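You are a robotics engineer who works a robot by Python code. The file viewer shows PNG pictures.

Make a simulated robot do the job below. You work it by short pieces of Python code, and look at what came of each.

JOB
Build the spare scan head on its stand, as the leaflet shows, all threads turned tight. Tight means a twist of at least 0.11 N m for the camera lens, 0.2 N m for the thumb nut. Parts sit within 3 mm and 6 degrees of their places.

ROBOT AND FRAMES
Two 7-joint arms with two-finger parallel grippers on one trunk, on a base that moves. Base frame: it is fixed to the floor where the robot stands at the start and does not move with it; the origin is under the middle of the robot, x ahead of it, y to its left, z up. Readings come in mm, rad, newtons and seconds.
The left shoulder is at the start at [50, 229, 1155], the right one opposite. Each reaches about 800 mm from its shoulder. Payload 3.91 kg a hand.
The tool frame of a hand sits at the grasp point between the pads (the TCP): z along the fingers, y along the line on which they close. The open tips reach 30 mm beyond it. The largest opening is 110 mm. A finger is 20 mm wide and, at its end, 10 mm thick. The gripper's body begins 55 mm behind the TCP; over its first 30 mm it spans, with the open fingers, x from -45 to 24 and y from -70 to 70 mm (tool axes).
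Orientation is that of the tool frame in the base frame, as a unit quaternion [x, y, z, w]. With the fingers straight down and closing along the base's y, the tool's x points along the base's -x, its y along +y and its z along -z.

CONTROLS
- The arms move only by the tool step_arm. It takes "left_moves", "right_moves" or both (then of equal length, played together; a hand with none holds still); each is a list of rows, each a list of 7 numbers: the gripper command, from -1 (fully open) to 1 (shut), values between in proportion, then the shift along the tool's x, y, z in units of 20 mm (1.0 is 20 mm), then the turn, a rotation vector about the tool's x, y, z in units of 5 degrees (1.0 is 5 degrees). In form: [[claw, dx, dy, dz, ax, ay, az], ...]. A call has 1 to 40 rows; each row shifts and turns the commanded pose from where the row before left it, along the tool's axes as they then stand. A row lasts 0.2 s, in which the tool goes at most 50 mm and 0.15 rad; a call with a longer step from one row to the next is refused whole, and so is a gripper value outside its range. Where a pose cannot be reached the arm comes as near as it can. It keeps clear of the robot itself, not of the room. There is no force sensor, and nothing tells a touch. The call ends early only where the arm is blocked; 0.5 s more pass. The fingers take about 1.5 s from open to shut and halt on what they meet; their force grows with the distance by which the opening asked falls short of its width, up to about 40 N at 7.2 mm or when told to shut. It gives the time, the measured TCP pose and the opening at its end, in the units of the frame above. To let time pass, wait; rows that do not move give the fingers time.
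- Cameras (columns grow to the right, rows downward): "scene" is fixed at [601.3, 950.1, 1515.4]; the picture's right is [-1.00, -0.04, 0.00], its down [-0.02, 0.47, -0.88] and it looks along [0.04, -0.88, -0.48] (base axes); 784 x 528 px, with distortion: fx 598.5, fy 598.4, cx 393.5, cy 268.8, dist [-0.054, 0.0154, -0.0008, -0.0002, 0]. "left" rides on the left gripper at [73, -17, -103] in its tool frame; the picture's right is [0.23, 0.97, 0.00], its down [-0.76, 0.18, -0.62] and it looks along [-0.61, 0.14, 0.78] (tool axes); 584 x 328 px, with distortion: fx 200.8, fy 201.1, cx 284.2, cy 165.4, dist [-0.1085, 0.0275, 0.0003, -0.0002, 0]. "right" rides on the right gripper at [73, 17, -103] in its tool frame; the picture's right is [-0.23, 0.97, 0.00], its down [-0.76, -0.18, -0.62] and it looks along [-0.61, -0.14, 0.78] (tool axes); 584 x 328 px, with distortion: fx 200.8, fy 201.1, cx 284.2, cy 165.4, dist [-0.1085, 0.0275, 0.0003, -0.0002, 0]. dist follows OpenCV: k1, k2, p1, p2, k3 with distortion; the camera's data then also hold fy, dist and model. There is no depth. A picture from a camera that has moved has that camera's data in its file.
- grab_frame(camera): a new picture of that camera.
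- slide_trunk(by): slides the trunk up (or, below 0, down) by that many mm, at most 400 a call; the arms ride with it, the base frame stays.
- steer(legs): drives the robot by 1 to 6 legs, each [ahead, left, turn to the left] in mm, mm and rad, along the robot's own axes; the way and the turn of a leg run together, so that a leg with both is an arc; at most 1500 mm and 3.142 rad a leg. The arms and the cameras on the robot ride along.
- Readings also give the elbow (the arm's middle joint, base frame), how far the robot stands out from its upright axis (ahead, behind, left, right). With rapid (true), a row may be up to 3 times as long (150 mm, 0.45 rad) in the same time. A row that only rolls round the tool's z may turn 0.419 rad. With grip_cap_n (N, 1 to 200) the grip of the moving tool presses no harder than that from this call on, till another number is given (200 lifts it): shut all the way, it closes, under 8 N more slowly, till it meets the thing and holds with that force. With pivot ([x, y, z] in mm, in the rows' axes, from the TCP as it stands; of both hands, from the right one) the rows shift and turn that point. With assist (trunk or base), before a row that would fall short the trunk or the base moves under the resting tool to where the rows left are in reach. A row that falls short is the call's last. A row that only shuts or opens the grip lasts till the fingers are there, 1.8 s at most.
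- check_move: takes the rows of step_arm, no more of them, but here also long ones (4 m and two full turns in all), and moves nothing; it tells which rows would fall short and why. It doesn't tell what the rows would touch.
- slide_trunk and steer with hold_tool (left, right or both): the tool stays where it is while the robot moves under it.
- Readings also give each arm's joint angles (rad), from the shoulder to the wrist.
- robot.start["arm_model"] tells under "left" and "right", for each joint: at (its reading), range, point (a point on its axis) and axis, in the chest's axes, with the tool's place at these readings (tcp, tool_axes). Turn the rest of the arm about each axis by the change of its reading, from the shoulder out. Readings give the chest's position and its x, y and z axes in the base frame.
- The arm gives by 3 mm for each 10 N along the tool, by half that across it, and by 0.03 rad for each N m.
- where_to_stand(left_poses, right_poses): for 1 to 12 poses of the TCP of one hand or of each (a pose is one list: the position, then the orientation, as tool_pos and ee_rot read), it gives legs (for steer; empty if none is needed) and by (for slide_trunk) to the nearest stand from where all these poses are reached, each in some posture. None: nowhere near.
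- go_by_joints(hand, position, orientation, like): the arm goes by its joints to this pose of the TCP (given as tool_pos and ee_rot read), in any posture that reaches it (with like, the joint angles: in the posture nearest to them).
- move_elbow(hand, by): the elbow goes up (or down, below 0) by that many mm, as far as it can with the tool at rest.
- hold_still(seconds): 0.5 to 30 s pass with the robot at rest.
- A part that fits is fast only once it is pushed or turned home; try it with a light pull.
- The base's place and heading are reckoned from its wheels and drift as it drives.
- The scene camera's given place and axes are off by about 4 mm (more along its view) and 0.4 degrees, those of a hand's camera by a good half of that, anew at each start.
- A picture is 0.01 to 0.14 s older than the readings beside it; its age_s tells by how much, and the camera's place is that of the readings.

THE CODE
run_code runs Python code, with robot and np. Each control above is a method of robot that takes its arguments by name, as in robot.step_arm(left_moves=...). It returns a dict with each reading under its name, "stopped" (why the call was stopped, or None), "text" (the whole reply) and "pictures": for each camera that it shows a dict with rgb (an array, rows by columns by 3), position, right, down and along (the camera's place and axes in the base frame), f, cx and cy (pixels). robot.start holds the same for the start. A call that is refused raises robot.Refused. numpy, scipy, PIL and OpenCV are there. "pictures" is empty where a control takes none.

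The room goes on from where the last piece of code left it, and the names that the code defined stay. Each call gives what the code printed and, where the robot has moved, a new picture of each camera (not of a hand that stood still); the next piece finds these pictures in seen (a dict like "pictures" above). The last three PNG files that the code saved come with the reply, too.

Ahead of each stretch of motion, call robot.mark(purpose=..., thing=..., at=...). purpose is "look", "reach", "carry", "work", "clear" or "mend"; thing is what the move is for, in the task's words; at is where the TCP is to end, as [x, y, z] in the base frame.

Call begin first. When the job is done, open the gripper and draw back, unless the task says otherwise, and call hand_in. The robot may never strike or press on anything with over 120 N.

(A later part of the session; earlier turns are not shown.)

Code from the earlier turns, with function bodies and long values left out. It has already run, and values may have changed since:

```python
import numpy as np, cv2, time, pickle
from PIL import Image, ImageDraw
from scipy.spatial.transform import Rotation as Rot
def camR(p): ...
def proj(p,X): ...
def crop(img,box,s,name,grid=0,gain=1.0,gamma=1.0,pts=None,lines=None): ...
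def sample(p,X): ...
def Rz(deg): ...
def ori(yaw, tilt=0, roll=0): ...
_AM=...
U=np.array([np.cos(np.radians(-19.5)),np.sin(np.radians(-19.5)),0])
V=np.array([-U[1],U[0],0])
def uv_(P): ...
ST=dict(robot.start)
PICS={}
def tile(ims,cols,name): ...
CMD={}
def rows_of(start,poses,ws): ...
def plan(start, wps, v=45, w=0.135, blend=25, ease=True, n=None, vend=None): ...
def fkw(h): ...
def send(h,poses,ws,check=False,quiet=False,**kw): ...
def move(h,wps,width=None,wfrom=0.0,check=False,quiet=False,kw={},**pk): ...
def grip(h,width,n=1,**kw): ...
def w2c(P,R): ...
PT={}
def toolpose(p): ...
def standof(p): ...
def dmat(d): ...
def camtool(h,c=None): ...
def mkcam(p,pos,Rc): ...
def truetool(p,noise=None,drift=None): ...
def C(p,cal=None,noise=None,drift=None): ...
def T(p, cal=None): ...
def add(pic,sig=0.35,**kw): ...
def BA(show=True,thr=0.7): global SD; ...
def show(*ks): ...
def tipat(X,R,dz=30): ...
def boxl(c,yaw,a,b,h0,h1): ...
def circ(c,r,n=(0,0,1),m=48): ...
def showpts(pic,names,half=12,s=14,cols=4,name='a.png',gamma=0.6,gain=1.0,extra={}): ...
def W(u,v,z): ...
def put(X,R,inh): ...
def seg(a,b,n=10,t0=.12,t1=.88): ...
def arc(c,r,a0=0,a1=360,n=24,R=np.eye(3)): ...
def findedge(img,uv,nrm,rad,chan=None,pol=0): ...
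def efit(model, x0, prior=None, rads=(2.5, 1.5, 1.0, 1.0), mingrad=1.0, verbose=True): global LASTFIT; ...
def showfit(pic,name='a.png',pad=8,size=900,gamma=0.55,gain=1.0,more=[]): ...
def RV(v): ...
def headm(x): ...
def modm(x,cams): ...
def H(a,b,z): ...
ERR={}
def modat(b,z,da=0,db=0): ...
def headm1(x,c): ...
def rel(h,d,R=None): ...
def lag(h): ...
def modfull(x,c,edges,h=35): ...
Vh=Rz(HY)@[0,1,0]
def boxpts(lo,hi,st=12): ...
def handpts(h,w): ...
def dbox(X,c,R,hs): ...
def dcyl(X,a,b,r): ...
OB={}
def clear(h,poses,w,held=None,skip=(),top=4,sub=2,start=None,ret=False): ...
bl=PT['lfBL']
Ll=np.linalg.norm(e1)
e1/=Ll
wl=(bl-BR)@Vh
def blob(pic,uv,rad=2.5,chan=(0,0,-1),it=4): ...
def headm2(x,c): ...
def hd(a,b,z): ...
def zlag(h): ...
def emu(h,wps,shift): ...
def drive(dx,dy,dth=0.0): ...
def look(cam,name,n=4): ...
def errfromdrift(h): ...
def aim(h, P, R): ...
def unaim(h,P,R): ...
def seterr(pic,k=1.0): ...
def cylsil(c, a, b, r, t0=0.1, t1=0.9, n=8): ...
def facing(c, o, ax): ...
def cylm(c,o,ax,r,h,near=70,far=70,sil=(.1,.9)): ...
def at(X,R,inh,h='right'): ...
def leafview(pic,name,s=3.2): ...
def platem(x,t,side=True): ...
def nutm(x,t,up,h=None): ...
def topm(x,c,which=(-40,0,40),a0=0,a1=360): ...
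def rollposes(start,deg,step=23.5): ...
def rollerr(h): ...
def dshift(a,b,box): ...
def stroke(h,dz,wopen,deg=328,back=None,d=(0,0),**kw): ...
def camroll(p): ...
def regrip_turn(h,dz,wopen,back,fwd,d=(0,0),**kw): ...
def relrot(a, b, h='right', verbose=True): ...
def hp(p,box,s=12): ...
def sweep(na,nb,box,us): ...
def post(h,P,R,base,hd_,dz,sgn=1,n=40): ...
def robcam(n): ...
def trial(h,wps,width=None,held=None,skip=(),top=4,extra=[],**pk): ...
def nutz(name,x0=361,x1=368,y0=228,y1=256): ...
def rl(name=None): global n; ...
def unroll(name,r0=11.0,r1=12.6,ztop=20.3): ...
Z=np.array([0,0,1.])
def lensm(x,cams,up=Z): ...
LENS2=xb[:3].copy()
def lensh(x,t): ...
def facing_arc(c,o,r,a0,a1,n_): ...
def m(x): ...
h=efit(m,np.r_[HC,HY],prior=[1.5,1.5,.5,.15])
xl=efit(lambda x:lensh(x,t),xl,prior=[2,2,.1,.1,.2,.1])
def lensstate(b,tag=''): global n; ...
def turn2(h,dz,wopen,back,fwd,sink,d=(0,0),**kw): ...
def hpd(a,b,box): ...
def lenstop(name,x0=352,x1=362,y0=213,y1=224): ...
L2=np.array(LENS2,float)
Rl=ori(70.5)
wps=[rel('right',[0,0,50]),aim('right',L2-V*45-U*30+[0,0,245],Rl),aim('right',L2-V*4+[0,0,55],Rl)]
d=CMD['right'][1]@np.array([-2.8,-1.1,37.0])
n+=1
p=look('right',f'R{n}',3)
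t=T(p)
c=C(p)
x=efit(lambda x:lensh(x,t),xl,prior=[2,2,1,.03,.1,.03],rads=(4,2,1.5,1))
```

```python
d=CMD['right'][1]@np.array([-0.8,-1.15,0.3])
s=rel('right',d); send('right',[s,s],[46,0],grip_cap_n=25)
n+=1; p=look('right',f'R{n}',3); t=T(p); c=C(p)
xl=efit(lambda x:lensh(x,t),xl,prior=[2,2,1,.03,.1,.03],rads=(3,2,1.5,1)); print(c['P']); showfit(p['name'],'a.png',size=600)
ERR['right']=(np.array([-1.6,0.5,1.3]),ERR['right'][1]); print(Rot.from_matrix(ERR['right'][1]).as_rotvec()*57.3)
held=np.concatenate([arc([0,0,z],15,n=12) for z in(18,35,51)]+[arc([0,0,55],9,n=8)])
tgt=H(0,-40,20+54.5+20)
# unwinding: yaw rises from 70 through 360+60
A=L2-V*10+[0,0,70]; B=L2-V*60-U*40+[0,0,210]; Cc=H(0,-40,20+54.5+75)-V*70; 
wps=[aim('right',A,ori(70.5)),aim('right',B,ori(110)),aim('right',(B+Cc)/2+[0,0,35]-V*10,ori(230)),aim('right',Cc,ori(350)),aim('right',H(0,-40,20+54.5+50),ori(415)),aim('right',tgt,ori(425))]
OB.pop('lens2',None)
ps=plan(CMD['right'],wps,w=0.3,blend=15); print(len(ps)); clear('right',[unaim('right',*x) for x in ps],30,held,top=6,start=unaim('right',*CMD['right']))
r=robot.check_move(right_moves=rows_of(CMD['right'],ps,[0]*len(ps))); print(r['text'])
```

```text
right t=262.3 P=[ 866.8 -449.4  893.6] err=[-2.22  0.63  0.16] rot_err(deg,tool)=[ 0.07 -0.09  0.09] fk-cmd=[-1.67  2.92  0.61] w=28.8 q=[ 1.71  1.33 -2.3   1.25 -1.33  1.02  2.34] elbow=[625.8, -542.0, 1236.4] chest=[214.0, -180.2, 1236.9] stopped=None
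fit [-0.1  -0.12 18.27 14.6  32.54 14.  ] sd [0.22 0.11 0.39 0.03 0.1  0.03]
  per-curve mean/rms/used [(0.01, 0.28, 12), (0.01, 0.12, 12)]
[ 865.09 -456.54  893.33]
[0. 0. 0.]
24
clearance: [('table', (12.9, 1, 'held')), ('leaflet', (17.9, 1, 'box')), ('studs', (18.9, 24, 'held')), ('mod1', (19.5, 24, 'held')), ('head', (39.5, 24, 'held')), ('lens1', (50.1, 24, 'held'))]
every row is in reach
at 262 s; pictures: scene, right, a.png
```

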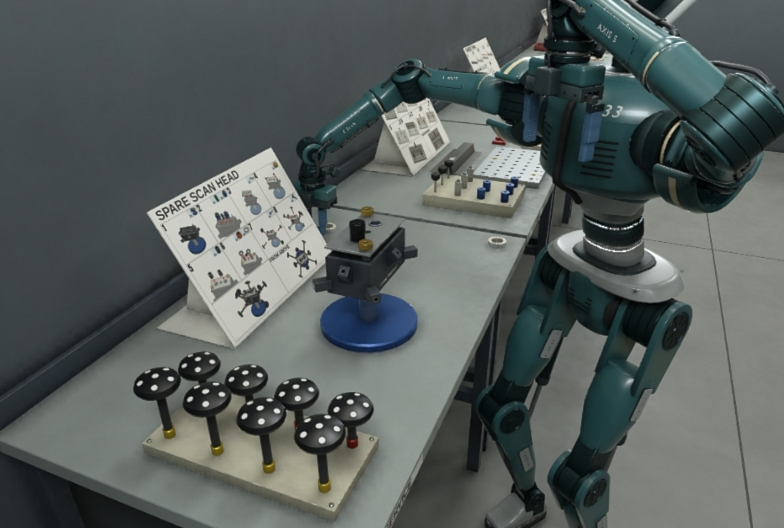

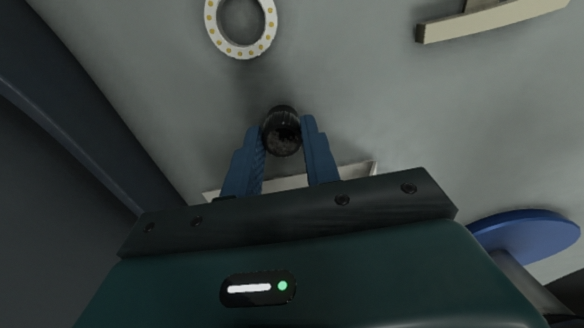

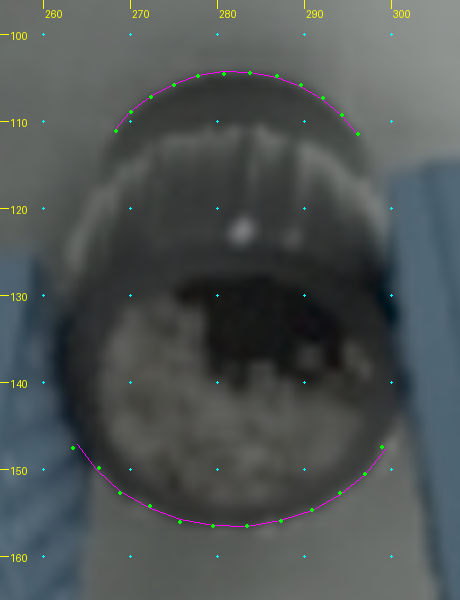

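```python
robot.mark(purpose='carry',thing='second camera lens',at=[float(x) for x in H(0,-40,75.5)])
wps[-1]=aim('right',H(0,-40,20+55.5+20),ori(422))
move('right',wps,w=0.3,blend=15,kw=dict(rapid=True))
n+=1; p=look('right',f'R{n}',3); q=look('scene',f'S{n}',4); c=C(p); t=T(p)
print(c['P'],zlag('right'),camroll(p))
h2=efit(lambda x:[(c,arc(x[:3]+Rz(h[3])@[0,-40,20],10.4,a0,a1,12,facing(c,x[:3]+Rz(h[3])@[0,-40,20],Z))) for a0,a1 in[(-75,75)]]+[(c,arc(x[:3]+[0,0,19],8.5,n=16))]*0,h[:3],prior=[2,2,.3]) 
crop(p,(220,30,360,170),6,'a.png',gamma=0.6,lines=[l[1] for l in LASTFIT]+[proj(t,arc(xl[:3],14.6,n=48))])
```

```text
right t=267.7 P=[ 679.2 -105.9 1123. ] err=[-1.46  1.01  1.34] rot_err(deg,tool)=[ 0.02 -0.26  0.05] fk-cmd=[-3.   -0.63  0.68] w=28.7 q=[ 1.83  0.85 -1.64  1.91 -1.37  1.63 -2.58] elbow=[684.8, -405.7, 1289.6] chest=[212.8, -183.0, 1235.5] stopped=None
[ 680.04 -111.09 1122.24] [-2.23  0.19  1.01] [-0.1  -0.25  0.02]
fit [ 690.34  -73.69 1027.42] sd [0.16 0.22 0.3 ]
  per-curve mean/rms/used [(-0.0, 0.37, 10)]
at 268 s; pictures: scene, right, a.png
```

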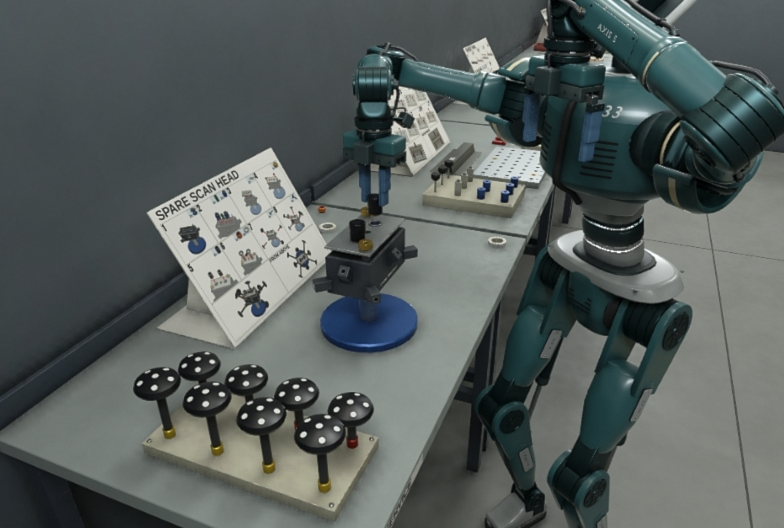

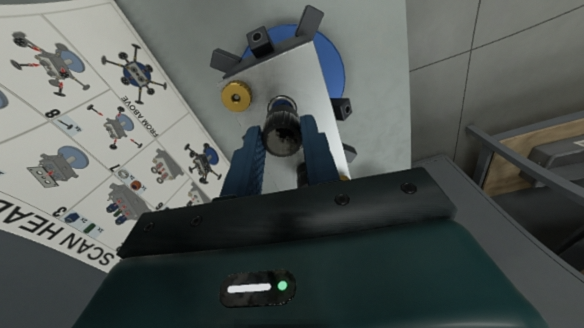

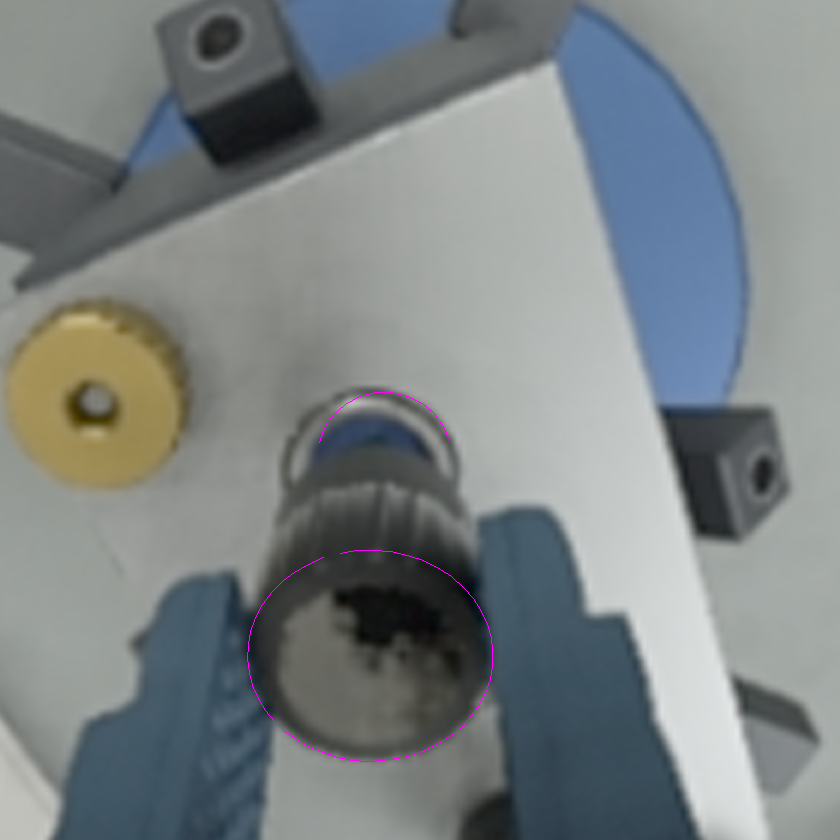

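```python
ims=[]
for k,b in(('R74',40),(p['name'],-40)):
    c_=C(k); t_=T(k); o=H(0,b,20)
    im=crop(PICS[k],(262,88,302,122),14,None,gamma=0.7,grid=5,lines=[proj(c_,arc(o,10.4,n=48)),proj(c_,arc(o-[0,0,1],14,n=48))]); ims.append(im)
    print(k,c_['R'].T@(o-c_['P']))
for k in('R74',p['name']): ims.append(crop(PICS[k],(262,88,302,122),14,None,gamma=0.7,grid=5))
tile(ims,2,'a.png')
```

```text
R74 [ 0.55 -1.49 74.44]
R84 [ 0.34 -0.31 74.78]
at 268 s; pictures: a.png
```

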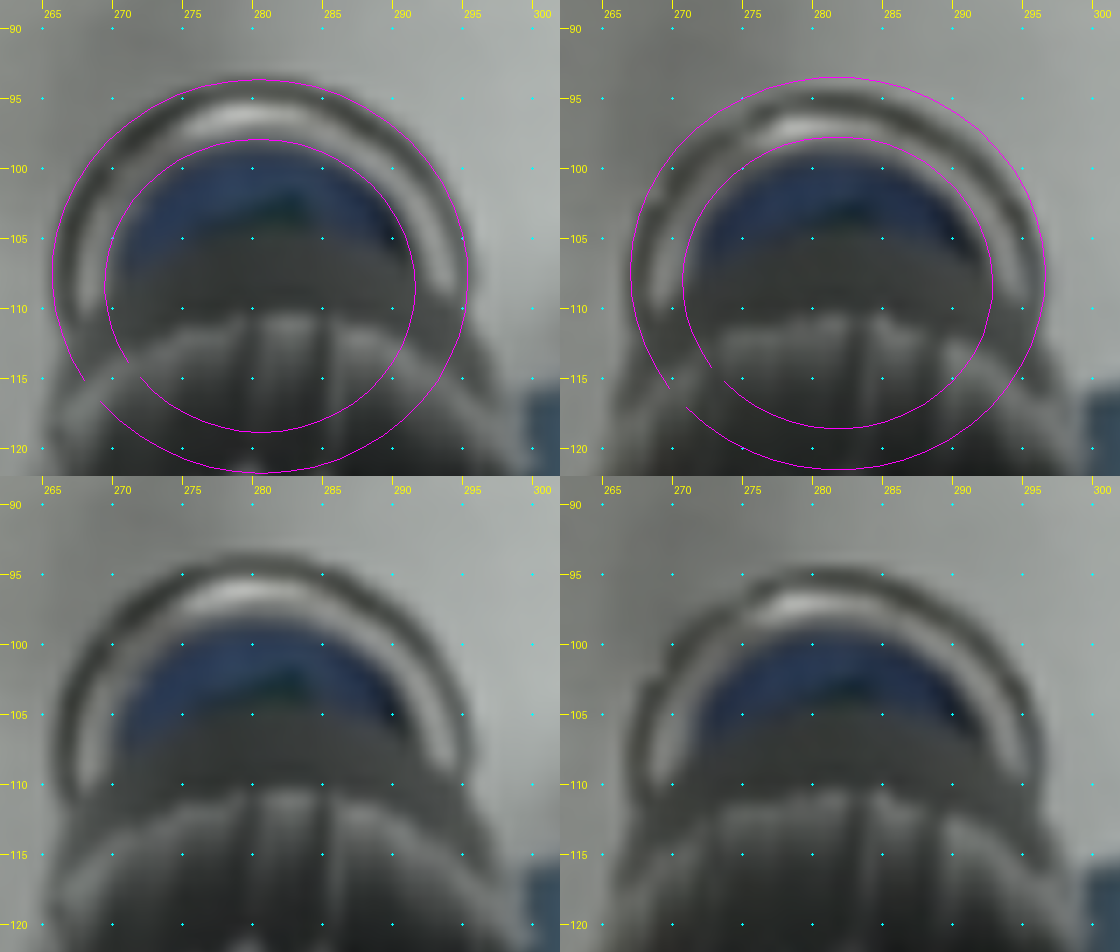

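```python
free=zlag('right')
d=CMD['right'][1]@np.array([-0.3,-0.45,0])+[0,0,-22]
robot.mark(purpose='carry',thing='second camera lens',at=[float(x) for x in CMD['right'][0]+d])
move('right',[rel('right',d*[1,1,0.6],ori(79)),rel('right',d,ori(79))],v=9,blend=0)
n+=1; p=look('right',f'R{n}',3); q=look('scene',f'S{n}',4); c=C(p); t=T(p); print(n,zlag('right')-free,c['P'],c['R'].T@(H(0,-40,20)-c['P']))
tile([crop(PICS[k],(255,92,312,165),7,None,gamma=0.6) for k in('R75',p['name'])],2,'a.png')
uv=proj(C('S0'),H(0,-40,30)); print(uv); crop(q,(uv[0]-25,uv[1]-25,uv[0]+20,uv[1]+20),14,'b.png',gamma=0.7,grid=5)
```

```text
right t=268.9 P=[ 678.3 -106.3 1103.3] err=[-2.9   0.56  3.64] rot_err(deg,tool)=[-0.02 -0.16  0.03] fk-cmd=[-2.7  -0.76  3.07] w=28.7 q=[ 1.79  0.86 -1.66  1.92 -1.41  1.59 -2.87] elbow=[683.2, -408.1, 1282.9] chest=[212.4, -183.0, 1235.9] stopped=None
85 [-0.57 -0.3   2.34] [ 679.57 -111.22 1102.75] [-0.08 -0.59 55.28]
[374.77 218.15]
at 269 s; pictures: scene, right, a.png, b.png
```

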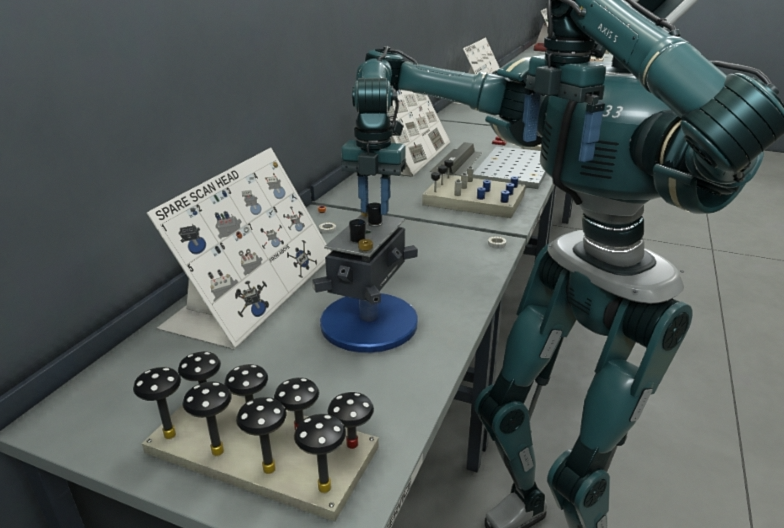

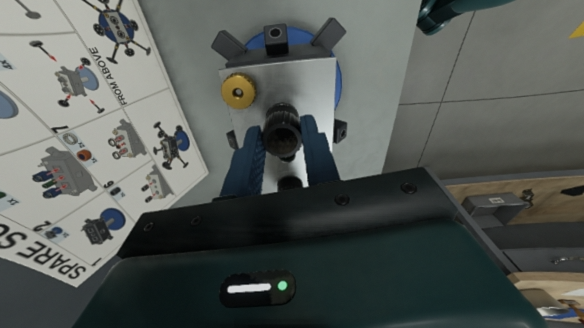

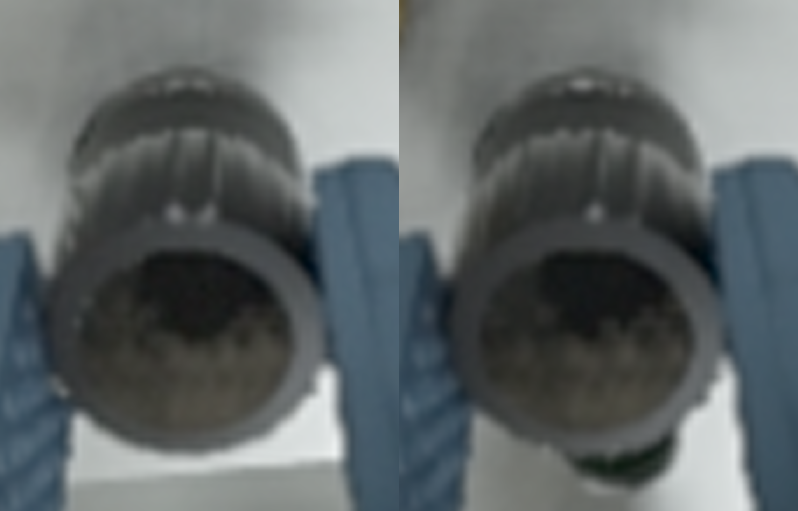

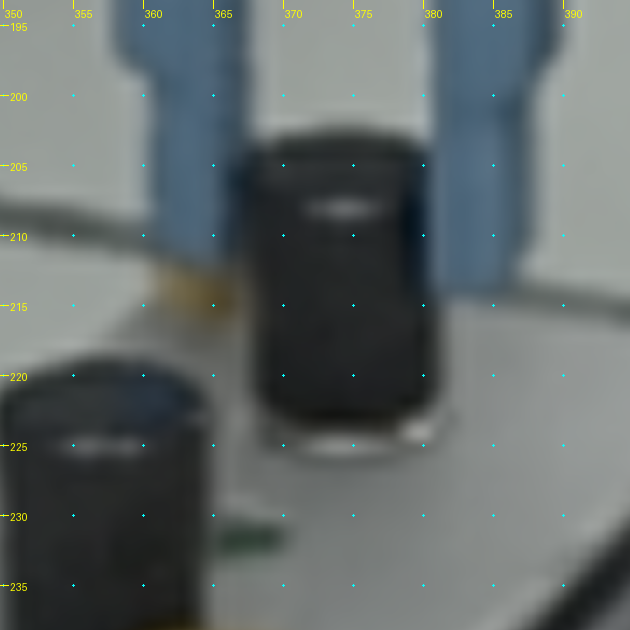

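```python
def l2state():
    global n
    n+=1; p=look('right',f'R{n}',2); q=look('scene',f'S{n}',6)
    a=q['rgb'].mean(2)[196:209,372:377].mean(1); hf=(a[:3].mean()+a.min())/2; i=np.where(a<hf)[0][0]
    print(n,'lag',zlag('right')-free,'roll',camroll(p)[2].round(2),'q7',ST['right_joint angles'][6],'w',ST['right_width'],'z',toolpose(p)[0],'top',round(196+i-1+(a[i-1]-hf)/(a[i-1]-a[i]),2)); return p,q
a=PICS['S85']['rgb'].mean(2)[196:209,372:377].mean(1); hf=(a[:3].mean()+a.min())/2; i=np.where(a<hf)[0][0]; print('top0',196+i-1+(a[i-1]-hf)/(a[i-1]-a[i]))
robot.mark(purpose='work',thing='second camera lens',at=[float(x) for x in CMD['right'][0]])
f=rollposes(CMD['right'],330,23.95); f=[(P+[0,0,-1.0*min(1,(i+1)/6)],R) for i,(P,R) in enumerate(f)]
r=send('right',f,[0]*len(f),quiet=True); print(r['stopped'])
p,q=l2state()
tile([crop(PICS[k],(255,92,312,165),7,None,gamma=0.6) for k in('R85',p['name'])],2,'a.png')
tile([crop(PICS[k],(uv[0]-20,uv[1]-22,uv[0]+16,uv[1]+14),12,None,gamma=0.7,grid=5) for k in('S85',q['name'])],2,'b.png')
```

```text
top0 202.3688585460186
None
86 lag [0.5  0.69 2.91] roll -0.03 q7 2.85 w 28.7 z [ 679.21 -106.31 1102.17] top 202.65
at 272 s; pictures: scene, right, a.png, b.png
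```

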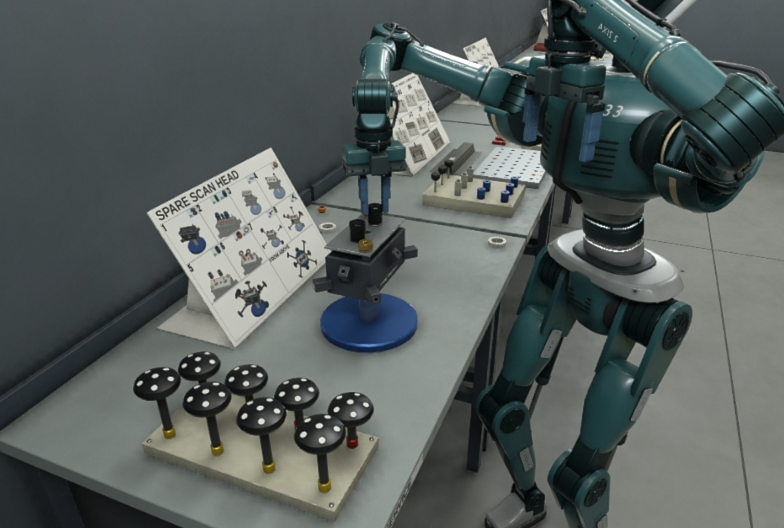

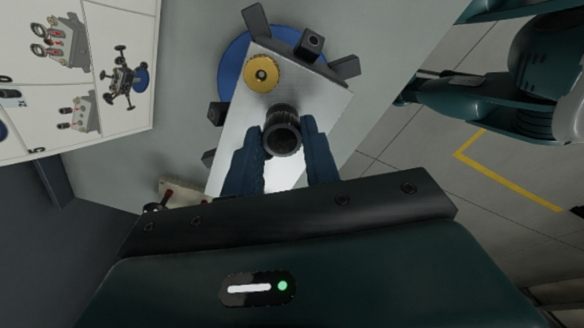

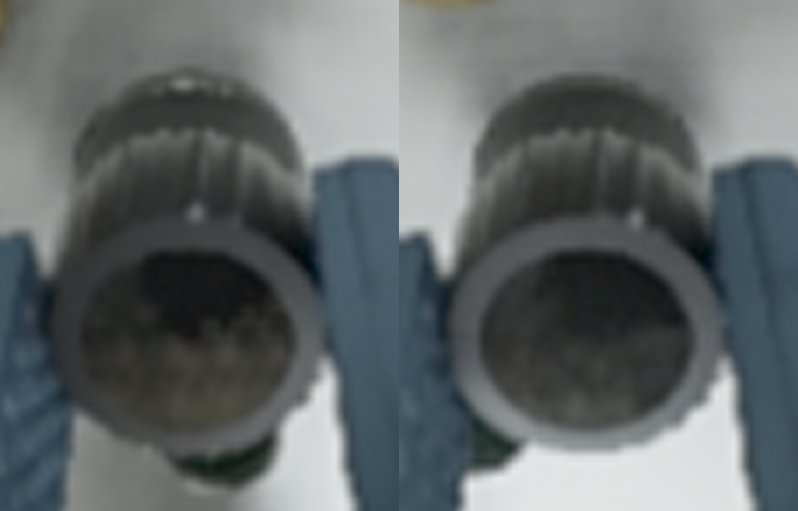

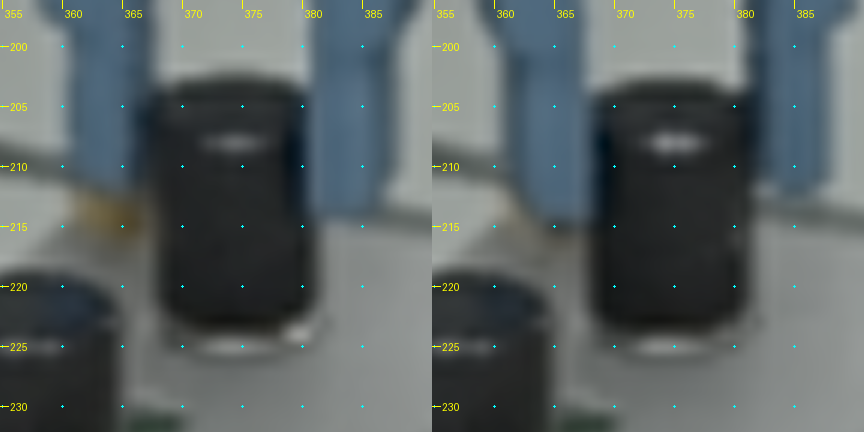

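```python
robot.mark(purpose='work',thing='second camera lens',at=[float(x) for x in CMD['right'][0]])
prev=n
for dz,sk in((2.6,1.2),(0.4,0.8),(0.2,0.5)):
    r=turn2('right',dz,37,330,330,sk); print(r['stopped'])
    p,q=l2state()
    if r['stopped']: break
tile([crop(PICS[f'R{k}'],(255,92,312,165),5,None,gamma=0.6) for k in range(prev,n+1)],4,'a.png')
tile([crop(PICS[f'S{k}'],(uv[0]-15,uv[1]-22,uv[0]+15,uv[1]+14),10,None,gamma=0.7,grid=5) for k in range(prev,n+1)],4,'b.png')
```

```text
None
87 lag [1.36 0.09 0.95] roll 0.15 q7 2.852 w 28.9 z [ 680.11 -107.45 1101.49] top 202.94
None
88 lag [0.12 0.75 0.37] roll 0.4 q7 2.859 w 28.9 z [ 679.52 -106.88 1100.84] top 203.5
None
89 lag [-0.19 -1.32 -0.42] roll -0.5 q7 2.847 w 29.0 z [ 679.5  -107.23 1099.2 ] top 203.55
at 295 s; pictures: scene, a.png, b.png
```

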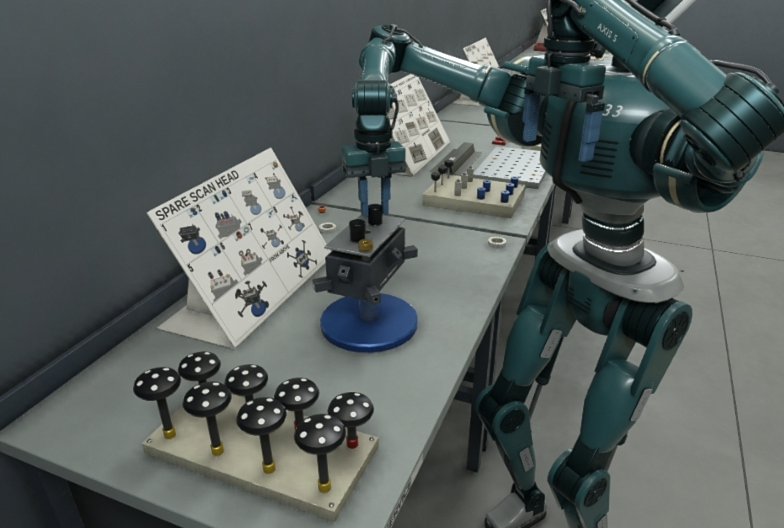

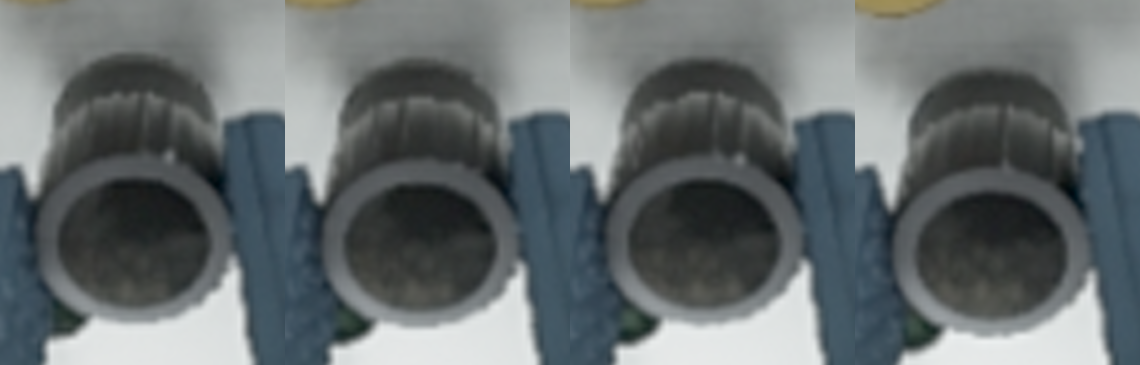

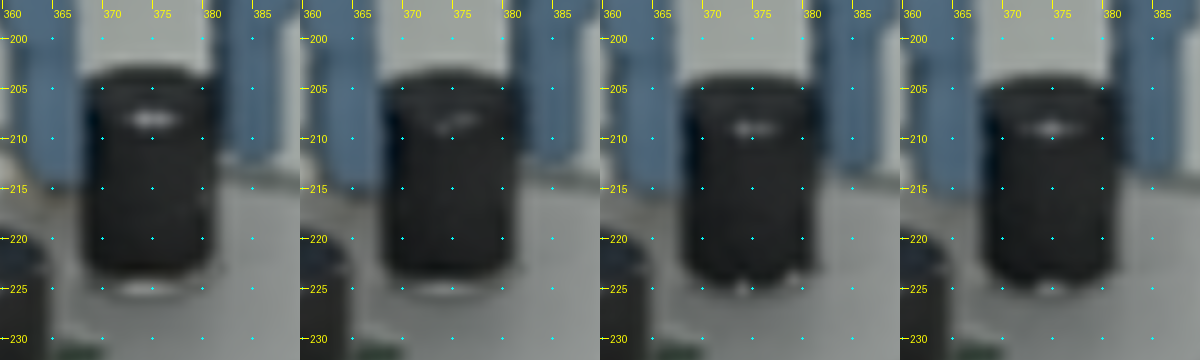

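```python
robot.mark(purpose='work',thing='second camera lens',at=[float(x) for x in CMD['right'][0]])
r=turn2('right',0.0,37,115,115,0.0); print(r['stopped'])
p,q=l2state()
tile([crop(PICS[f'R{k}'],(255,92,312,145),10,None,gamma=0.6) for k in (n-1,n)],2,'a.png')
tile([crop(PICS[f'S{k}'],(uv[0]-15,uv[1]-22,uv[0]+15,uv[1]+14),10,None,gamma=0.7,grid=5) for k in (n-1,n)],2,'b.png')
print(dshift('S89','S90',(370,198,379,207)),dshift('S88','S89',(370,198,379,207)))
```

```text
None
90 lag [ 0.81 -1.89 -0.75] roll -0.43 q7 2.845 w 29.1 z [ 679.99 -109.23 1099.57] top 203.55
(array([-0.01, -0.  ], dtype=float32), 0.9999) (array([0.28, 0.11], dtype=float32), 0.9991)
at 299 s; pictures: scene, a.png, b.png
```

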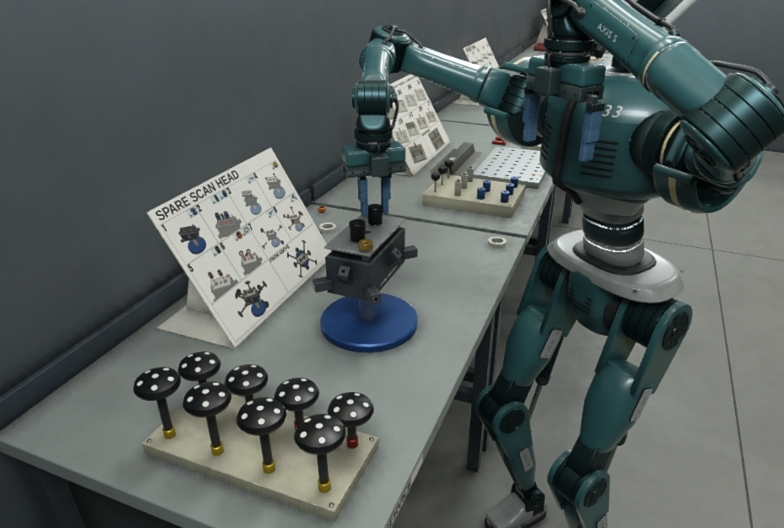

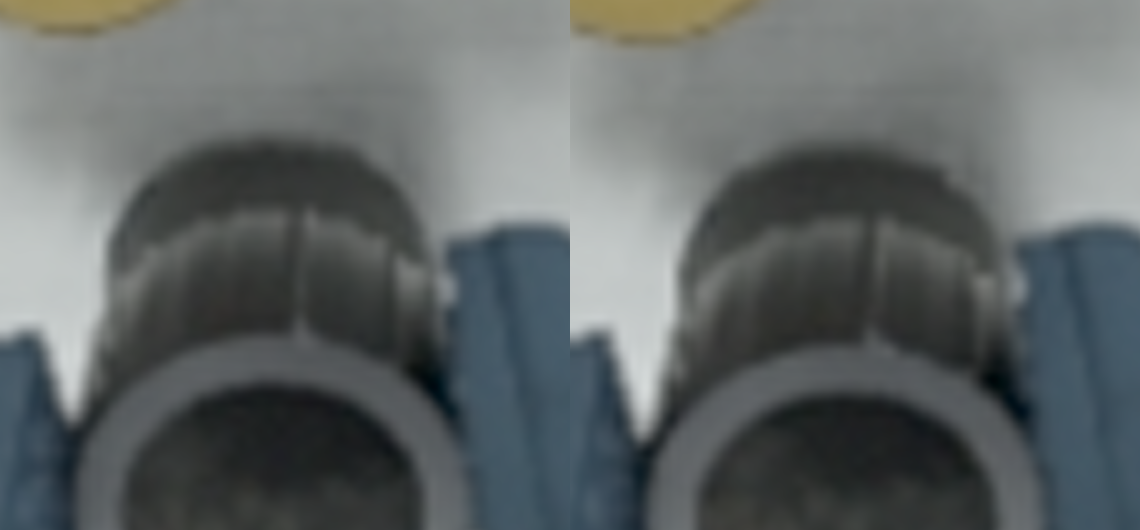

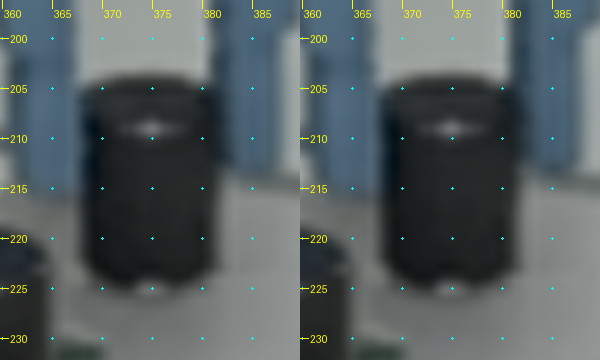

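```python
print(bl,e1,Vh,wl,Ll)
cen=lambda fa,fb: bl+fa*wl*(-Vh)+fb*Ll*e1
res=[]
for k,p_ in PICS.items():
    try: c_=C(k)
    except Exception as e: continue
    row=[k]
    for fa,fb in((0.38,0.45),(0.62,0.45),(0.87,0.45),(0.25,0.15),(0.75,0.15)):
        X=cen(fa,fb); Y=(X-c_['position'])@camR(c_).T
        u0=proj(c_,X); ua=proj(c_,X-Vh*5); ub=proj(c_,X+e1*5)
        ok=Y[2]>0 and abs(Y[0]/Y[2])<2 and 15<u0[0]<p_['rgb'].shape[1]-15 and 15<u0[1]<(p_['rgb'].shape[0]-15 if k[0]=='S' else 215)
        row.append(round(float(np.sqrt(abs(np.cross(ua-u0,ub-u0))))/5,2) if ok else 0)
    res.append(row)
for j in range(1,6): print(j,[(r[0],r[j]) for r in sorted(res,key=lambda r:-r[j])[:10]])
```

```text
[943.91  28.73 842.68] [ 0.49 -0.17  0.86] [0.33 0.95 0.  ] 420.6947094496189 298.0868137187534
1 [('R22', 1.63), ('R21', 1.49), ('R89', 1.25), ('R86', 1.23), ('R88', 1.23), ('R90', 1.23), ('R87', 1.21), ('R43', 1.03), ('R42', 0.9), ('R69', 0.88)]
2 [('R70', 1.32), ('R74', 0.99), ('R17', 0.97), ('R18', 0.97), ('R85', 0.96), ('R23', 0.9), ('R22', 0.86), ('R21', 0.83), ('R71', 0.8), ('R28', 0.79)]
3 [('R28', 1.33), ('R29', 1.33), ('R30', 1.33), ('R37', 1.11), ('R37b', 1.11), ('R35', 1.1), ('R31', 1.09), ('R33', 1.09), ('R34', 1.09), ('R38', 1.09)]
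4 [('R66', 0.92), ('R59', 0.9), ('R67', 0.9), ('R60', 0.82), ('R49', 0.81), ('R47', 0.76), ('R50', 0.76), ('R51', 0.76), ('R61', 0.76), ('R45', 0.75)]
5 [('R85', 0.83), ('R28', 0.71), ('R29', 0.71), ('R30', 0.71), ('R35', 0.68), ('R37', 0.68), ('R37b', 0.68), ('R38', 0.68), ('R31', 0.67), ('R32', 0.67)]
at 299 s; pictures: none, as the robot has not moved
```

```python
def leafcrop(pic,a0,a1,b0,b1,s=5):
    c=C(pic); a=np.arange(a0*wl,a1*wl,1/s); b=np.arange(b1*Ll,b0*Ll,-1/s); A,B=np.meshgrid(a,b)
    X=bl+A[...,None]*(-Vh)+B[...,None]*e1; im=Image.fromarray(np.clip(sample(c,X)*1.15,0,255).astype(np.uint8)); ImageDraw.Draw(im).text((5,5),pic,fill=(255,0,0)); return im
tile([leafcrop(k,0.22,0.52,0.25,0.6,4.5) for k in('R22','R21','R89','R43')],2,'a.png')
tile([leafcrop(k,0.48,1.0,0.25,0.6,3.2) for k in('R70','R28','R85','R74')],2,'b.png')
tile([leafcrop(k,0.0,1.0,0.0,0.32,3.0) for k in('R85','R66','R28')],1,'c.png')
```

```text
at 299 s; pictures: a.png, b.png, c.png
```

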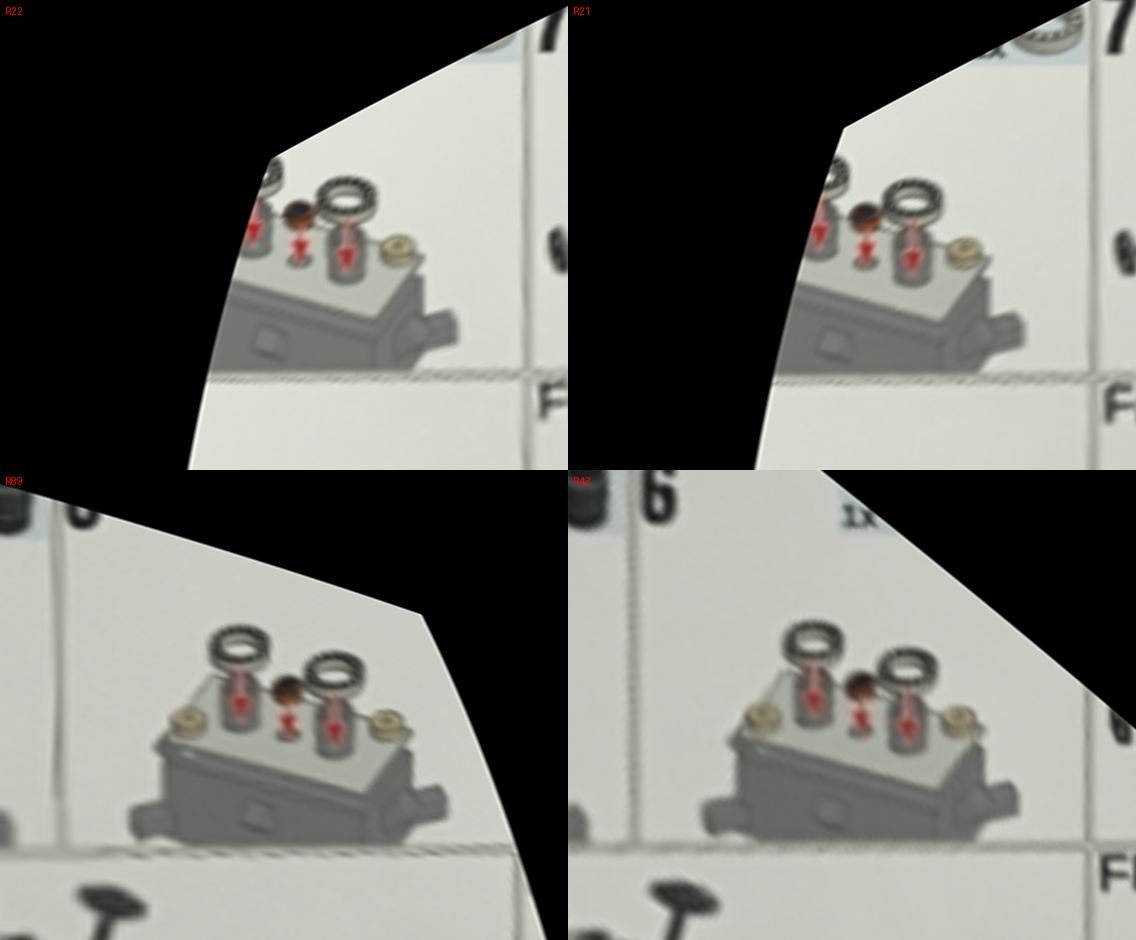

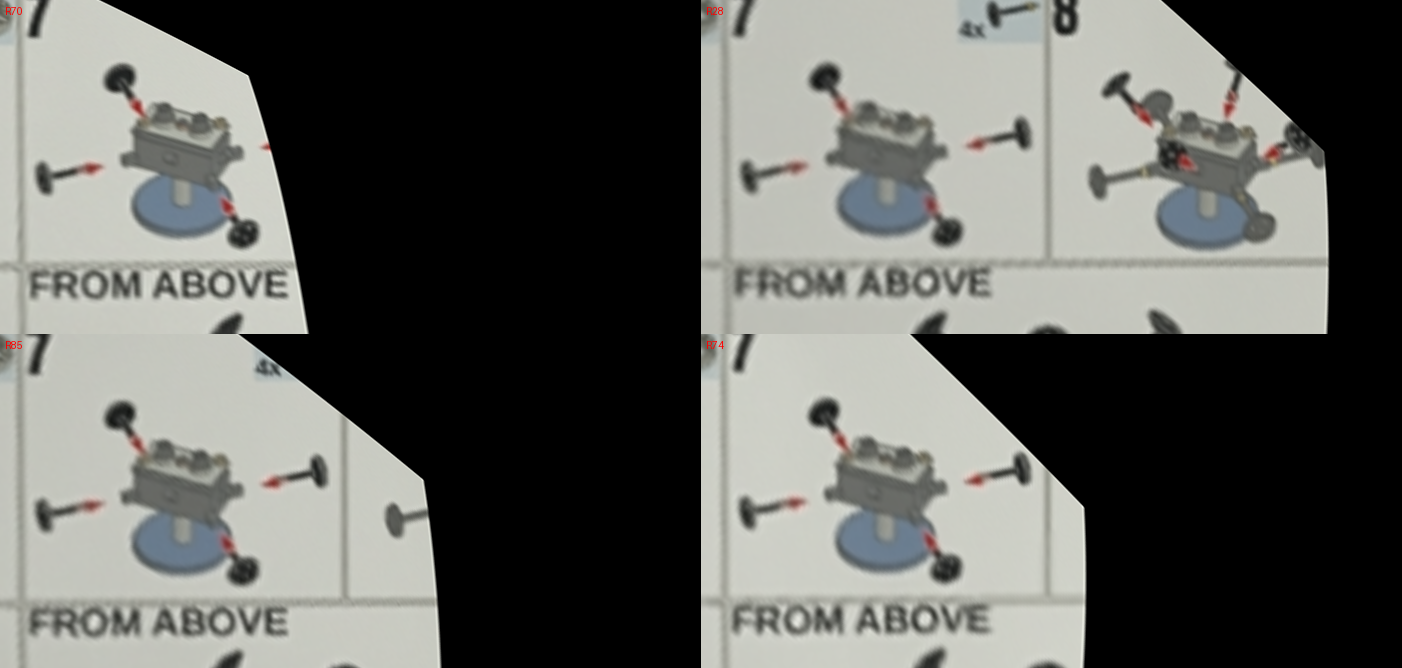

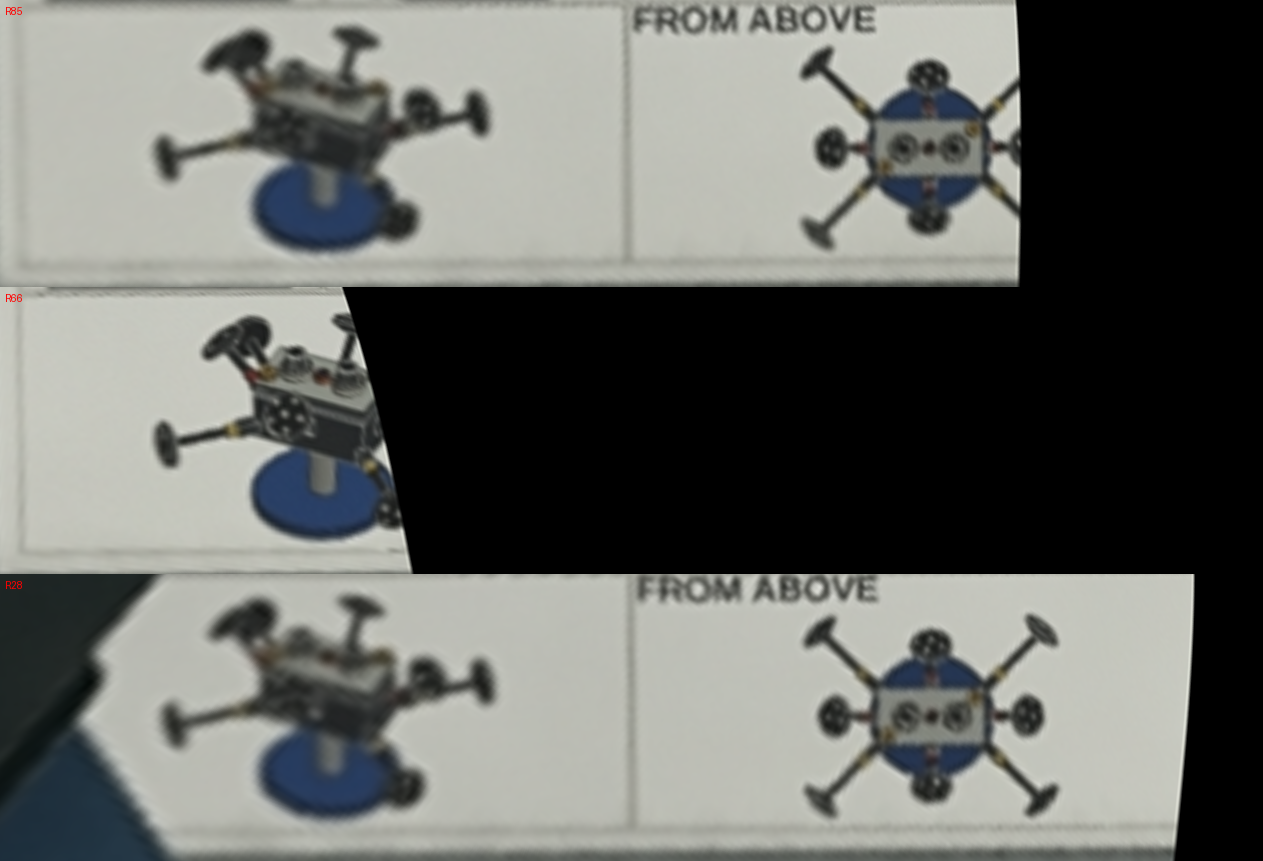

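```python
def bestpics(X,k=6,vmax=200,cams='RL'):
    out=[]
    for name,p_ in PICS.items():
        if name[0] not in cams: continue
        try: c_=C(name)
        except Exception: continue
        Y=(np.asarray(X)-c_['position'])@camR(c_).T
        if Y[2]<=0 or abs(Y[0]/Y[2])>1.9 or abs(Y[1]/Y[2])>1.1: continue
        u=proj(c_,X)
        lim=vmax-25*(u[0]>330)+ (100 if (u[0]<90 or u[0]>480) else 0)
        if 10<u[0]<574 and 8<u[1]<lim and not(215<u[0]<345 and u[1]>112): out.append((round(float(np.linalg.norm(Y))),name,u.round(0)))
    out.sort(key=lambda t:t[0]); return out[:k]
def views(X,names,mm=40,px=300,cols=4,name='a.png',lines=None,gamma=0.7,gain=1.0,grid=0):
    ims=[]
    for k in names:
        c_=C(k); u=proj(c_,X); D=((np.asarray(X)-c_['position'])@camR(c_).T)[2]; hf=mm*c_['f']/D
        L=None if lines is None else [proj(c_,l) for l in lines]
        im=crop(PICS[k],(u[0]-hf,u[1]-hf,u[0]+hf,u[1]+hf),px/2/hf,None,gamma=gamma,gain=gain,lines=L,grid=grid); ImageDraw.Draw(im).text((5,px-14),k,fill=(255,0,0)); ims.append(im)
    tile(ims,cols,name)
B=bestpics(PT['cap'],7); print(B); views(PT['cap']-[0,0,7],[b[1] for b in B]+['S90'],25,name='a.png')
RING2=np.array([847.3,-530.8,850.7]); B=bestpics(RING2,7); print(B); views(RING2-[0,0,5],[b[1] for b in B]+['S90'],35,name='b.png')
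print(_AM['right']['rng'],_AM['left']['rng'])
```

```text
[(228, 'R40', array([ 78., 159.])), (229, 'R41', array([ 78., 158.])), (311, 'R19', array([522., 192.])), (311, 'R20', array([522., 192.])), (727, 'R12', array([166., 181.])), (734, 'R11', array([167., 176.])), (740, 'R10', array([167., 174.]))]
[(140, 'R9', array([152.,  58.])), (150, 'R82', array([237.,  22.])), (150, 'R83', array([241.,  21.])), (151, 'R40', array([119.,  12.])), (152, 'R41', array([119.,  11.])), (186, 'R4', array([401., 107.])), (186, 'R81', array([248.,  24.]))]
[[-1.15  2.97]
 [-0.4   2.57]
 [-2.57  2.57]
 [ 0.03  2.51]
 [-2.86  2.86]
 [-2.01  2.01]
 [-3.    3.  ]] [[-1.15  2.97]
 [-0.4   2.57]
 [-2.57  2.57]
 [ 0.03  2.51]
 [-2.86  2.86]
 [-2.01  2.01]
 [-3.    3.  ]]
at 299 s; pictures: a.png, b.png
```

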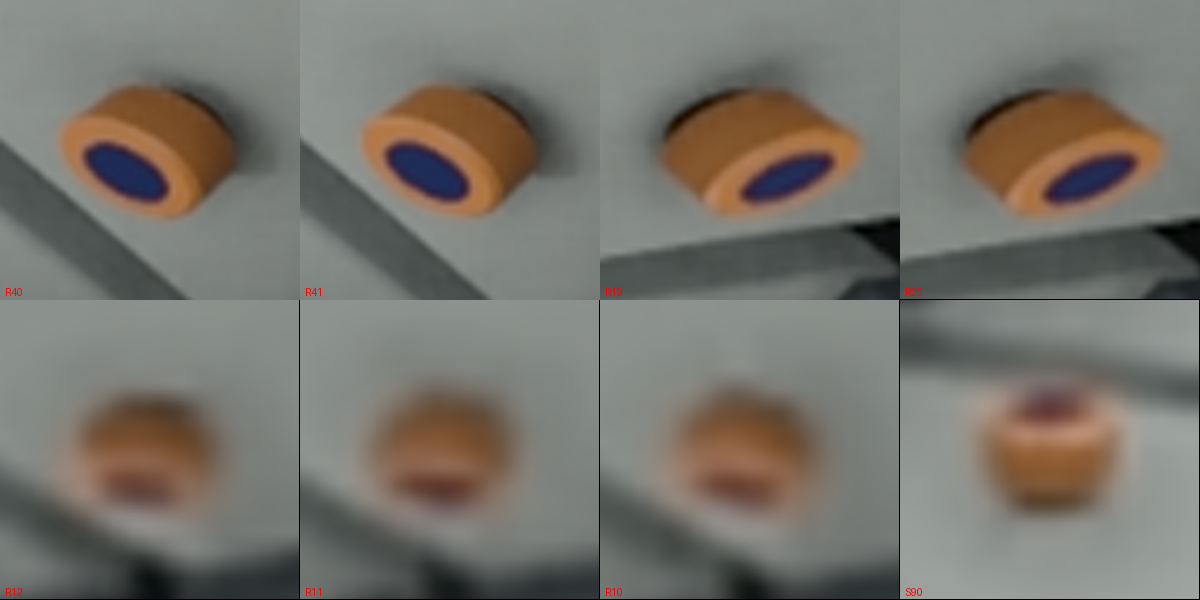

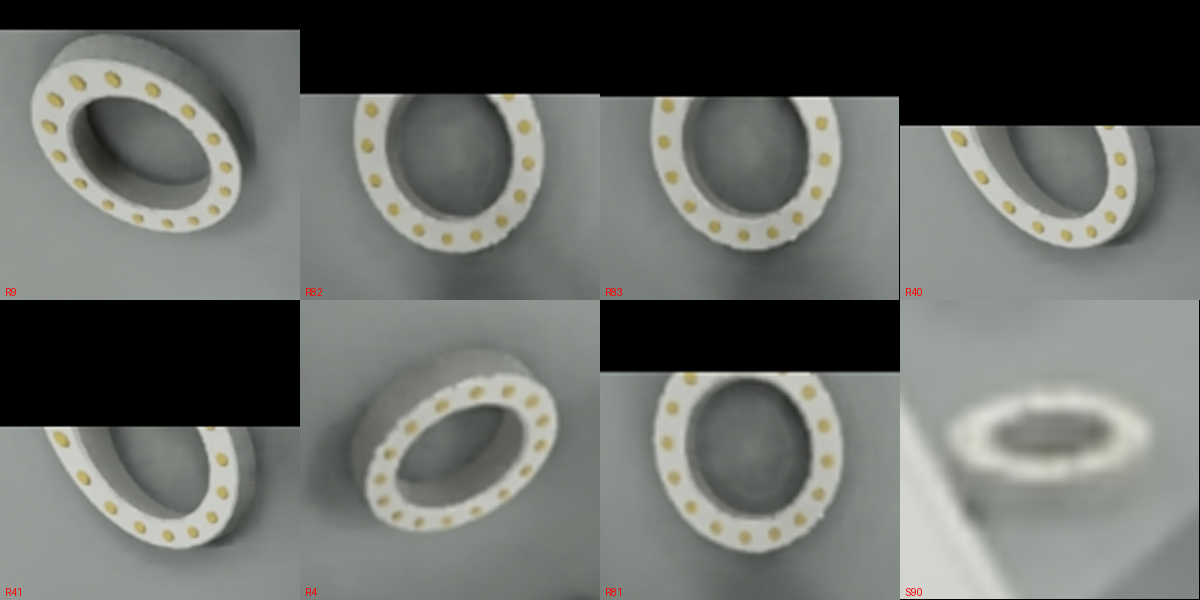

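```python
def capm(x,cams,up=Z,plug=True):
    # top centre x[:3], radius x[3], height x[4], window radius x[5]
    out=[]
    for c in cams:
        tp=x[:3]; F=facing(c,tp,up)
        out+=[(c,arc(tp,x[5],0,360,16,F),dict(chan=(1,0,-1))),(c,arc(tp,x[3],110,250,10,F),dict(chan=(1,0,-1))),(c,arc(tp-up*x[4],x[3],-60,60,10,F),dict(chan=(1,0,-1)))]
        out+=[(a,b,dict(chan=(1,0,-1))) for a,b in cylsil(c,tp-up*x[4],tp,x[3],n=5)]
    return out
cs=[C(k) for k in('R40','R19')]
def mm_(x): return capm(np.r_[x[:6]],cs[:1])+capm(np.r_[x[:3]+x[6:9],x[3:6]],cs[1:])
xc=efit(mm_,np.r_[PT['cap'],11,10,7,0,0,0],prior=[3,3,2,2,3,2,1,1,1],rads=(3,2,1.5,1))
a=showfit('R40',None,size=450); b=showfit('R19',None,size=450)
def ringm(x,cams,up=Z,bottom=True):
    out=[]
    for c in cams:
        tp=x[:3]; F=facing(c,tp,up)
        out+=[(c,arc(tp,x[3],0,360,28,F)),(c,arc(tp,x[4],0,360,24,F))]
        if bottom: out+=[(c,arc(tp-up*x[5],x[3],-50,50,10,F)),(c,arc(tp-up*x[5],x[4],140,220,8,F))]
    return out
cs=[C(k) for k in('R9','R4')]
def mm_(x): return ringm(np.r_[x[:6]],cs[:1])+ringm(np.r_[x[:3]+x[6:9],x[3:6]],cs[1:])
xr=efit(mm_,np.r_[RING2,23.5,15.5,10,0,0,0],prior=[3,3,2,2,2,3,1,1,1],rads=(3,2,1.5,1))
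tile([a,b,showfit('R9',None,size=450),showfit('R4',None,size=450)],2,'a.png')
```

```text
fit [ 882.21 -652.3   853.83   11.02   11.45    6.51   -0.29   -0.38    0.54] sd [0.09 1.35 0.86 0.09 0.13 0.08 0.87 0.78 0.48]
  per-curve mean/rms/used [(0.02, 0.19, 16), (-0.31, 0.34, 10), (-0.03, 0.18, 10), (0.01, 0.2, 5), (0.08, 0.12, 5), (-0.15, 0.16, 16), (-0.02, 0.45, 10), (0.01, 0.14, 10), (0.0, 0.16, 5), (0.07, 0.05, 5)]
fit [ 847.31 -530.38  850.26   22.76   15.34   10.48   -0.08    0.07   -0.28] sd [0.32 0.26 0.48 0.1  0.08 0.1  0.88 0.41 0.3 ]
  per-curve mean/rms/used [(-0.08, 0.32, 27), (-0.1, 0.23, 24), (0.13, 0.23, 9), (0.12, 0.17, 8), (0.01, 0.32, 28), (-0.0, 0.26, 24), (0.02, 0.17, 8), (-0.0, 0.21, 7)]
at 299 s; pictures: a.png
```

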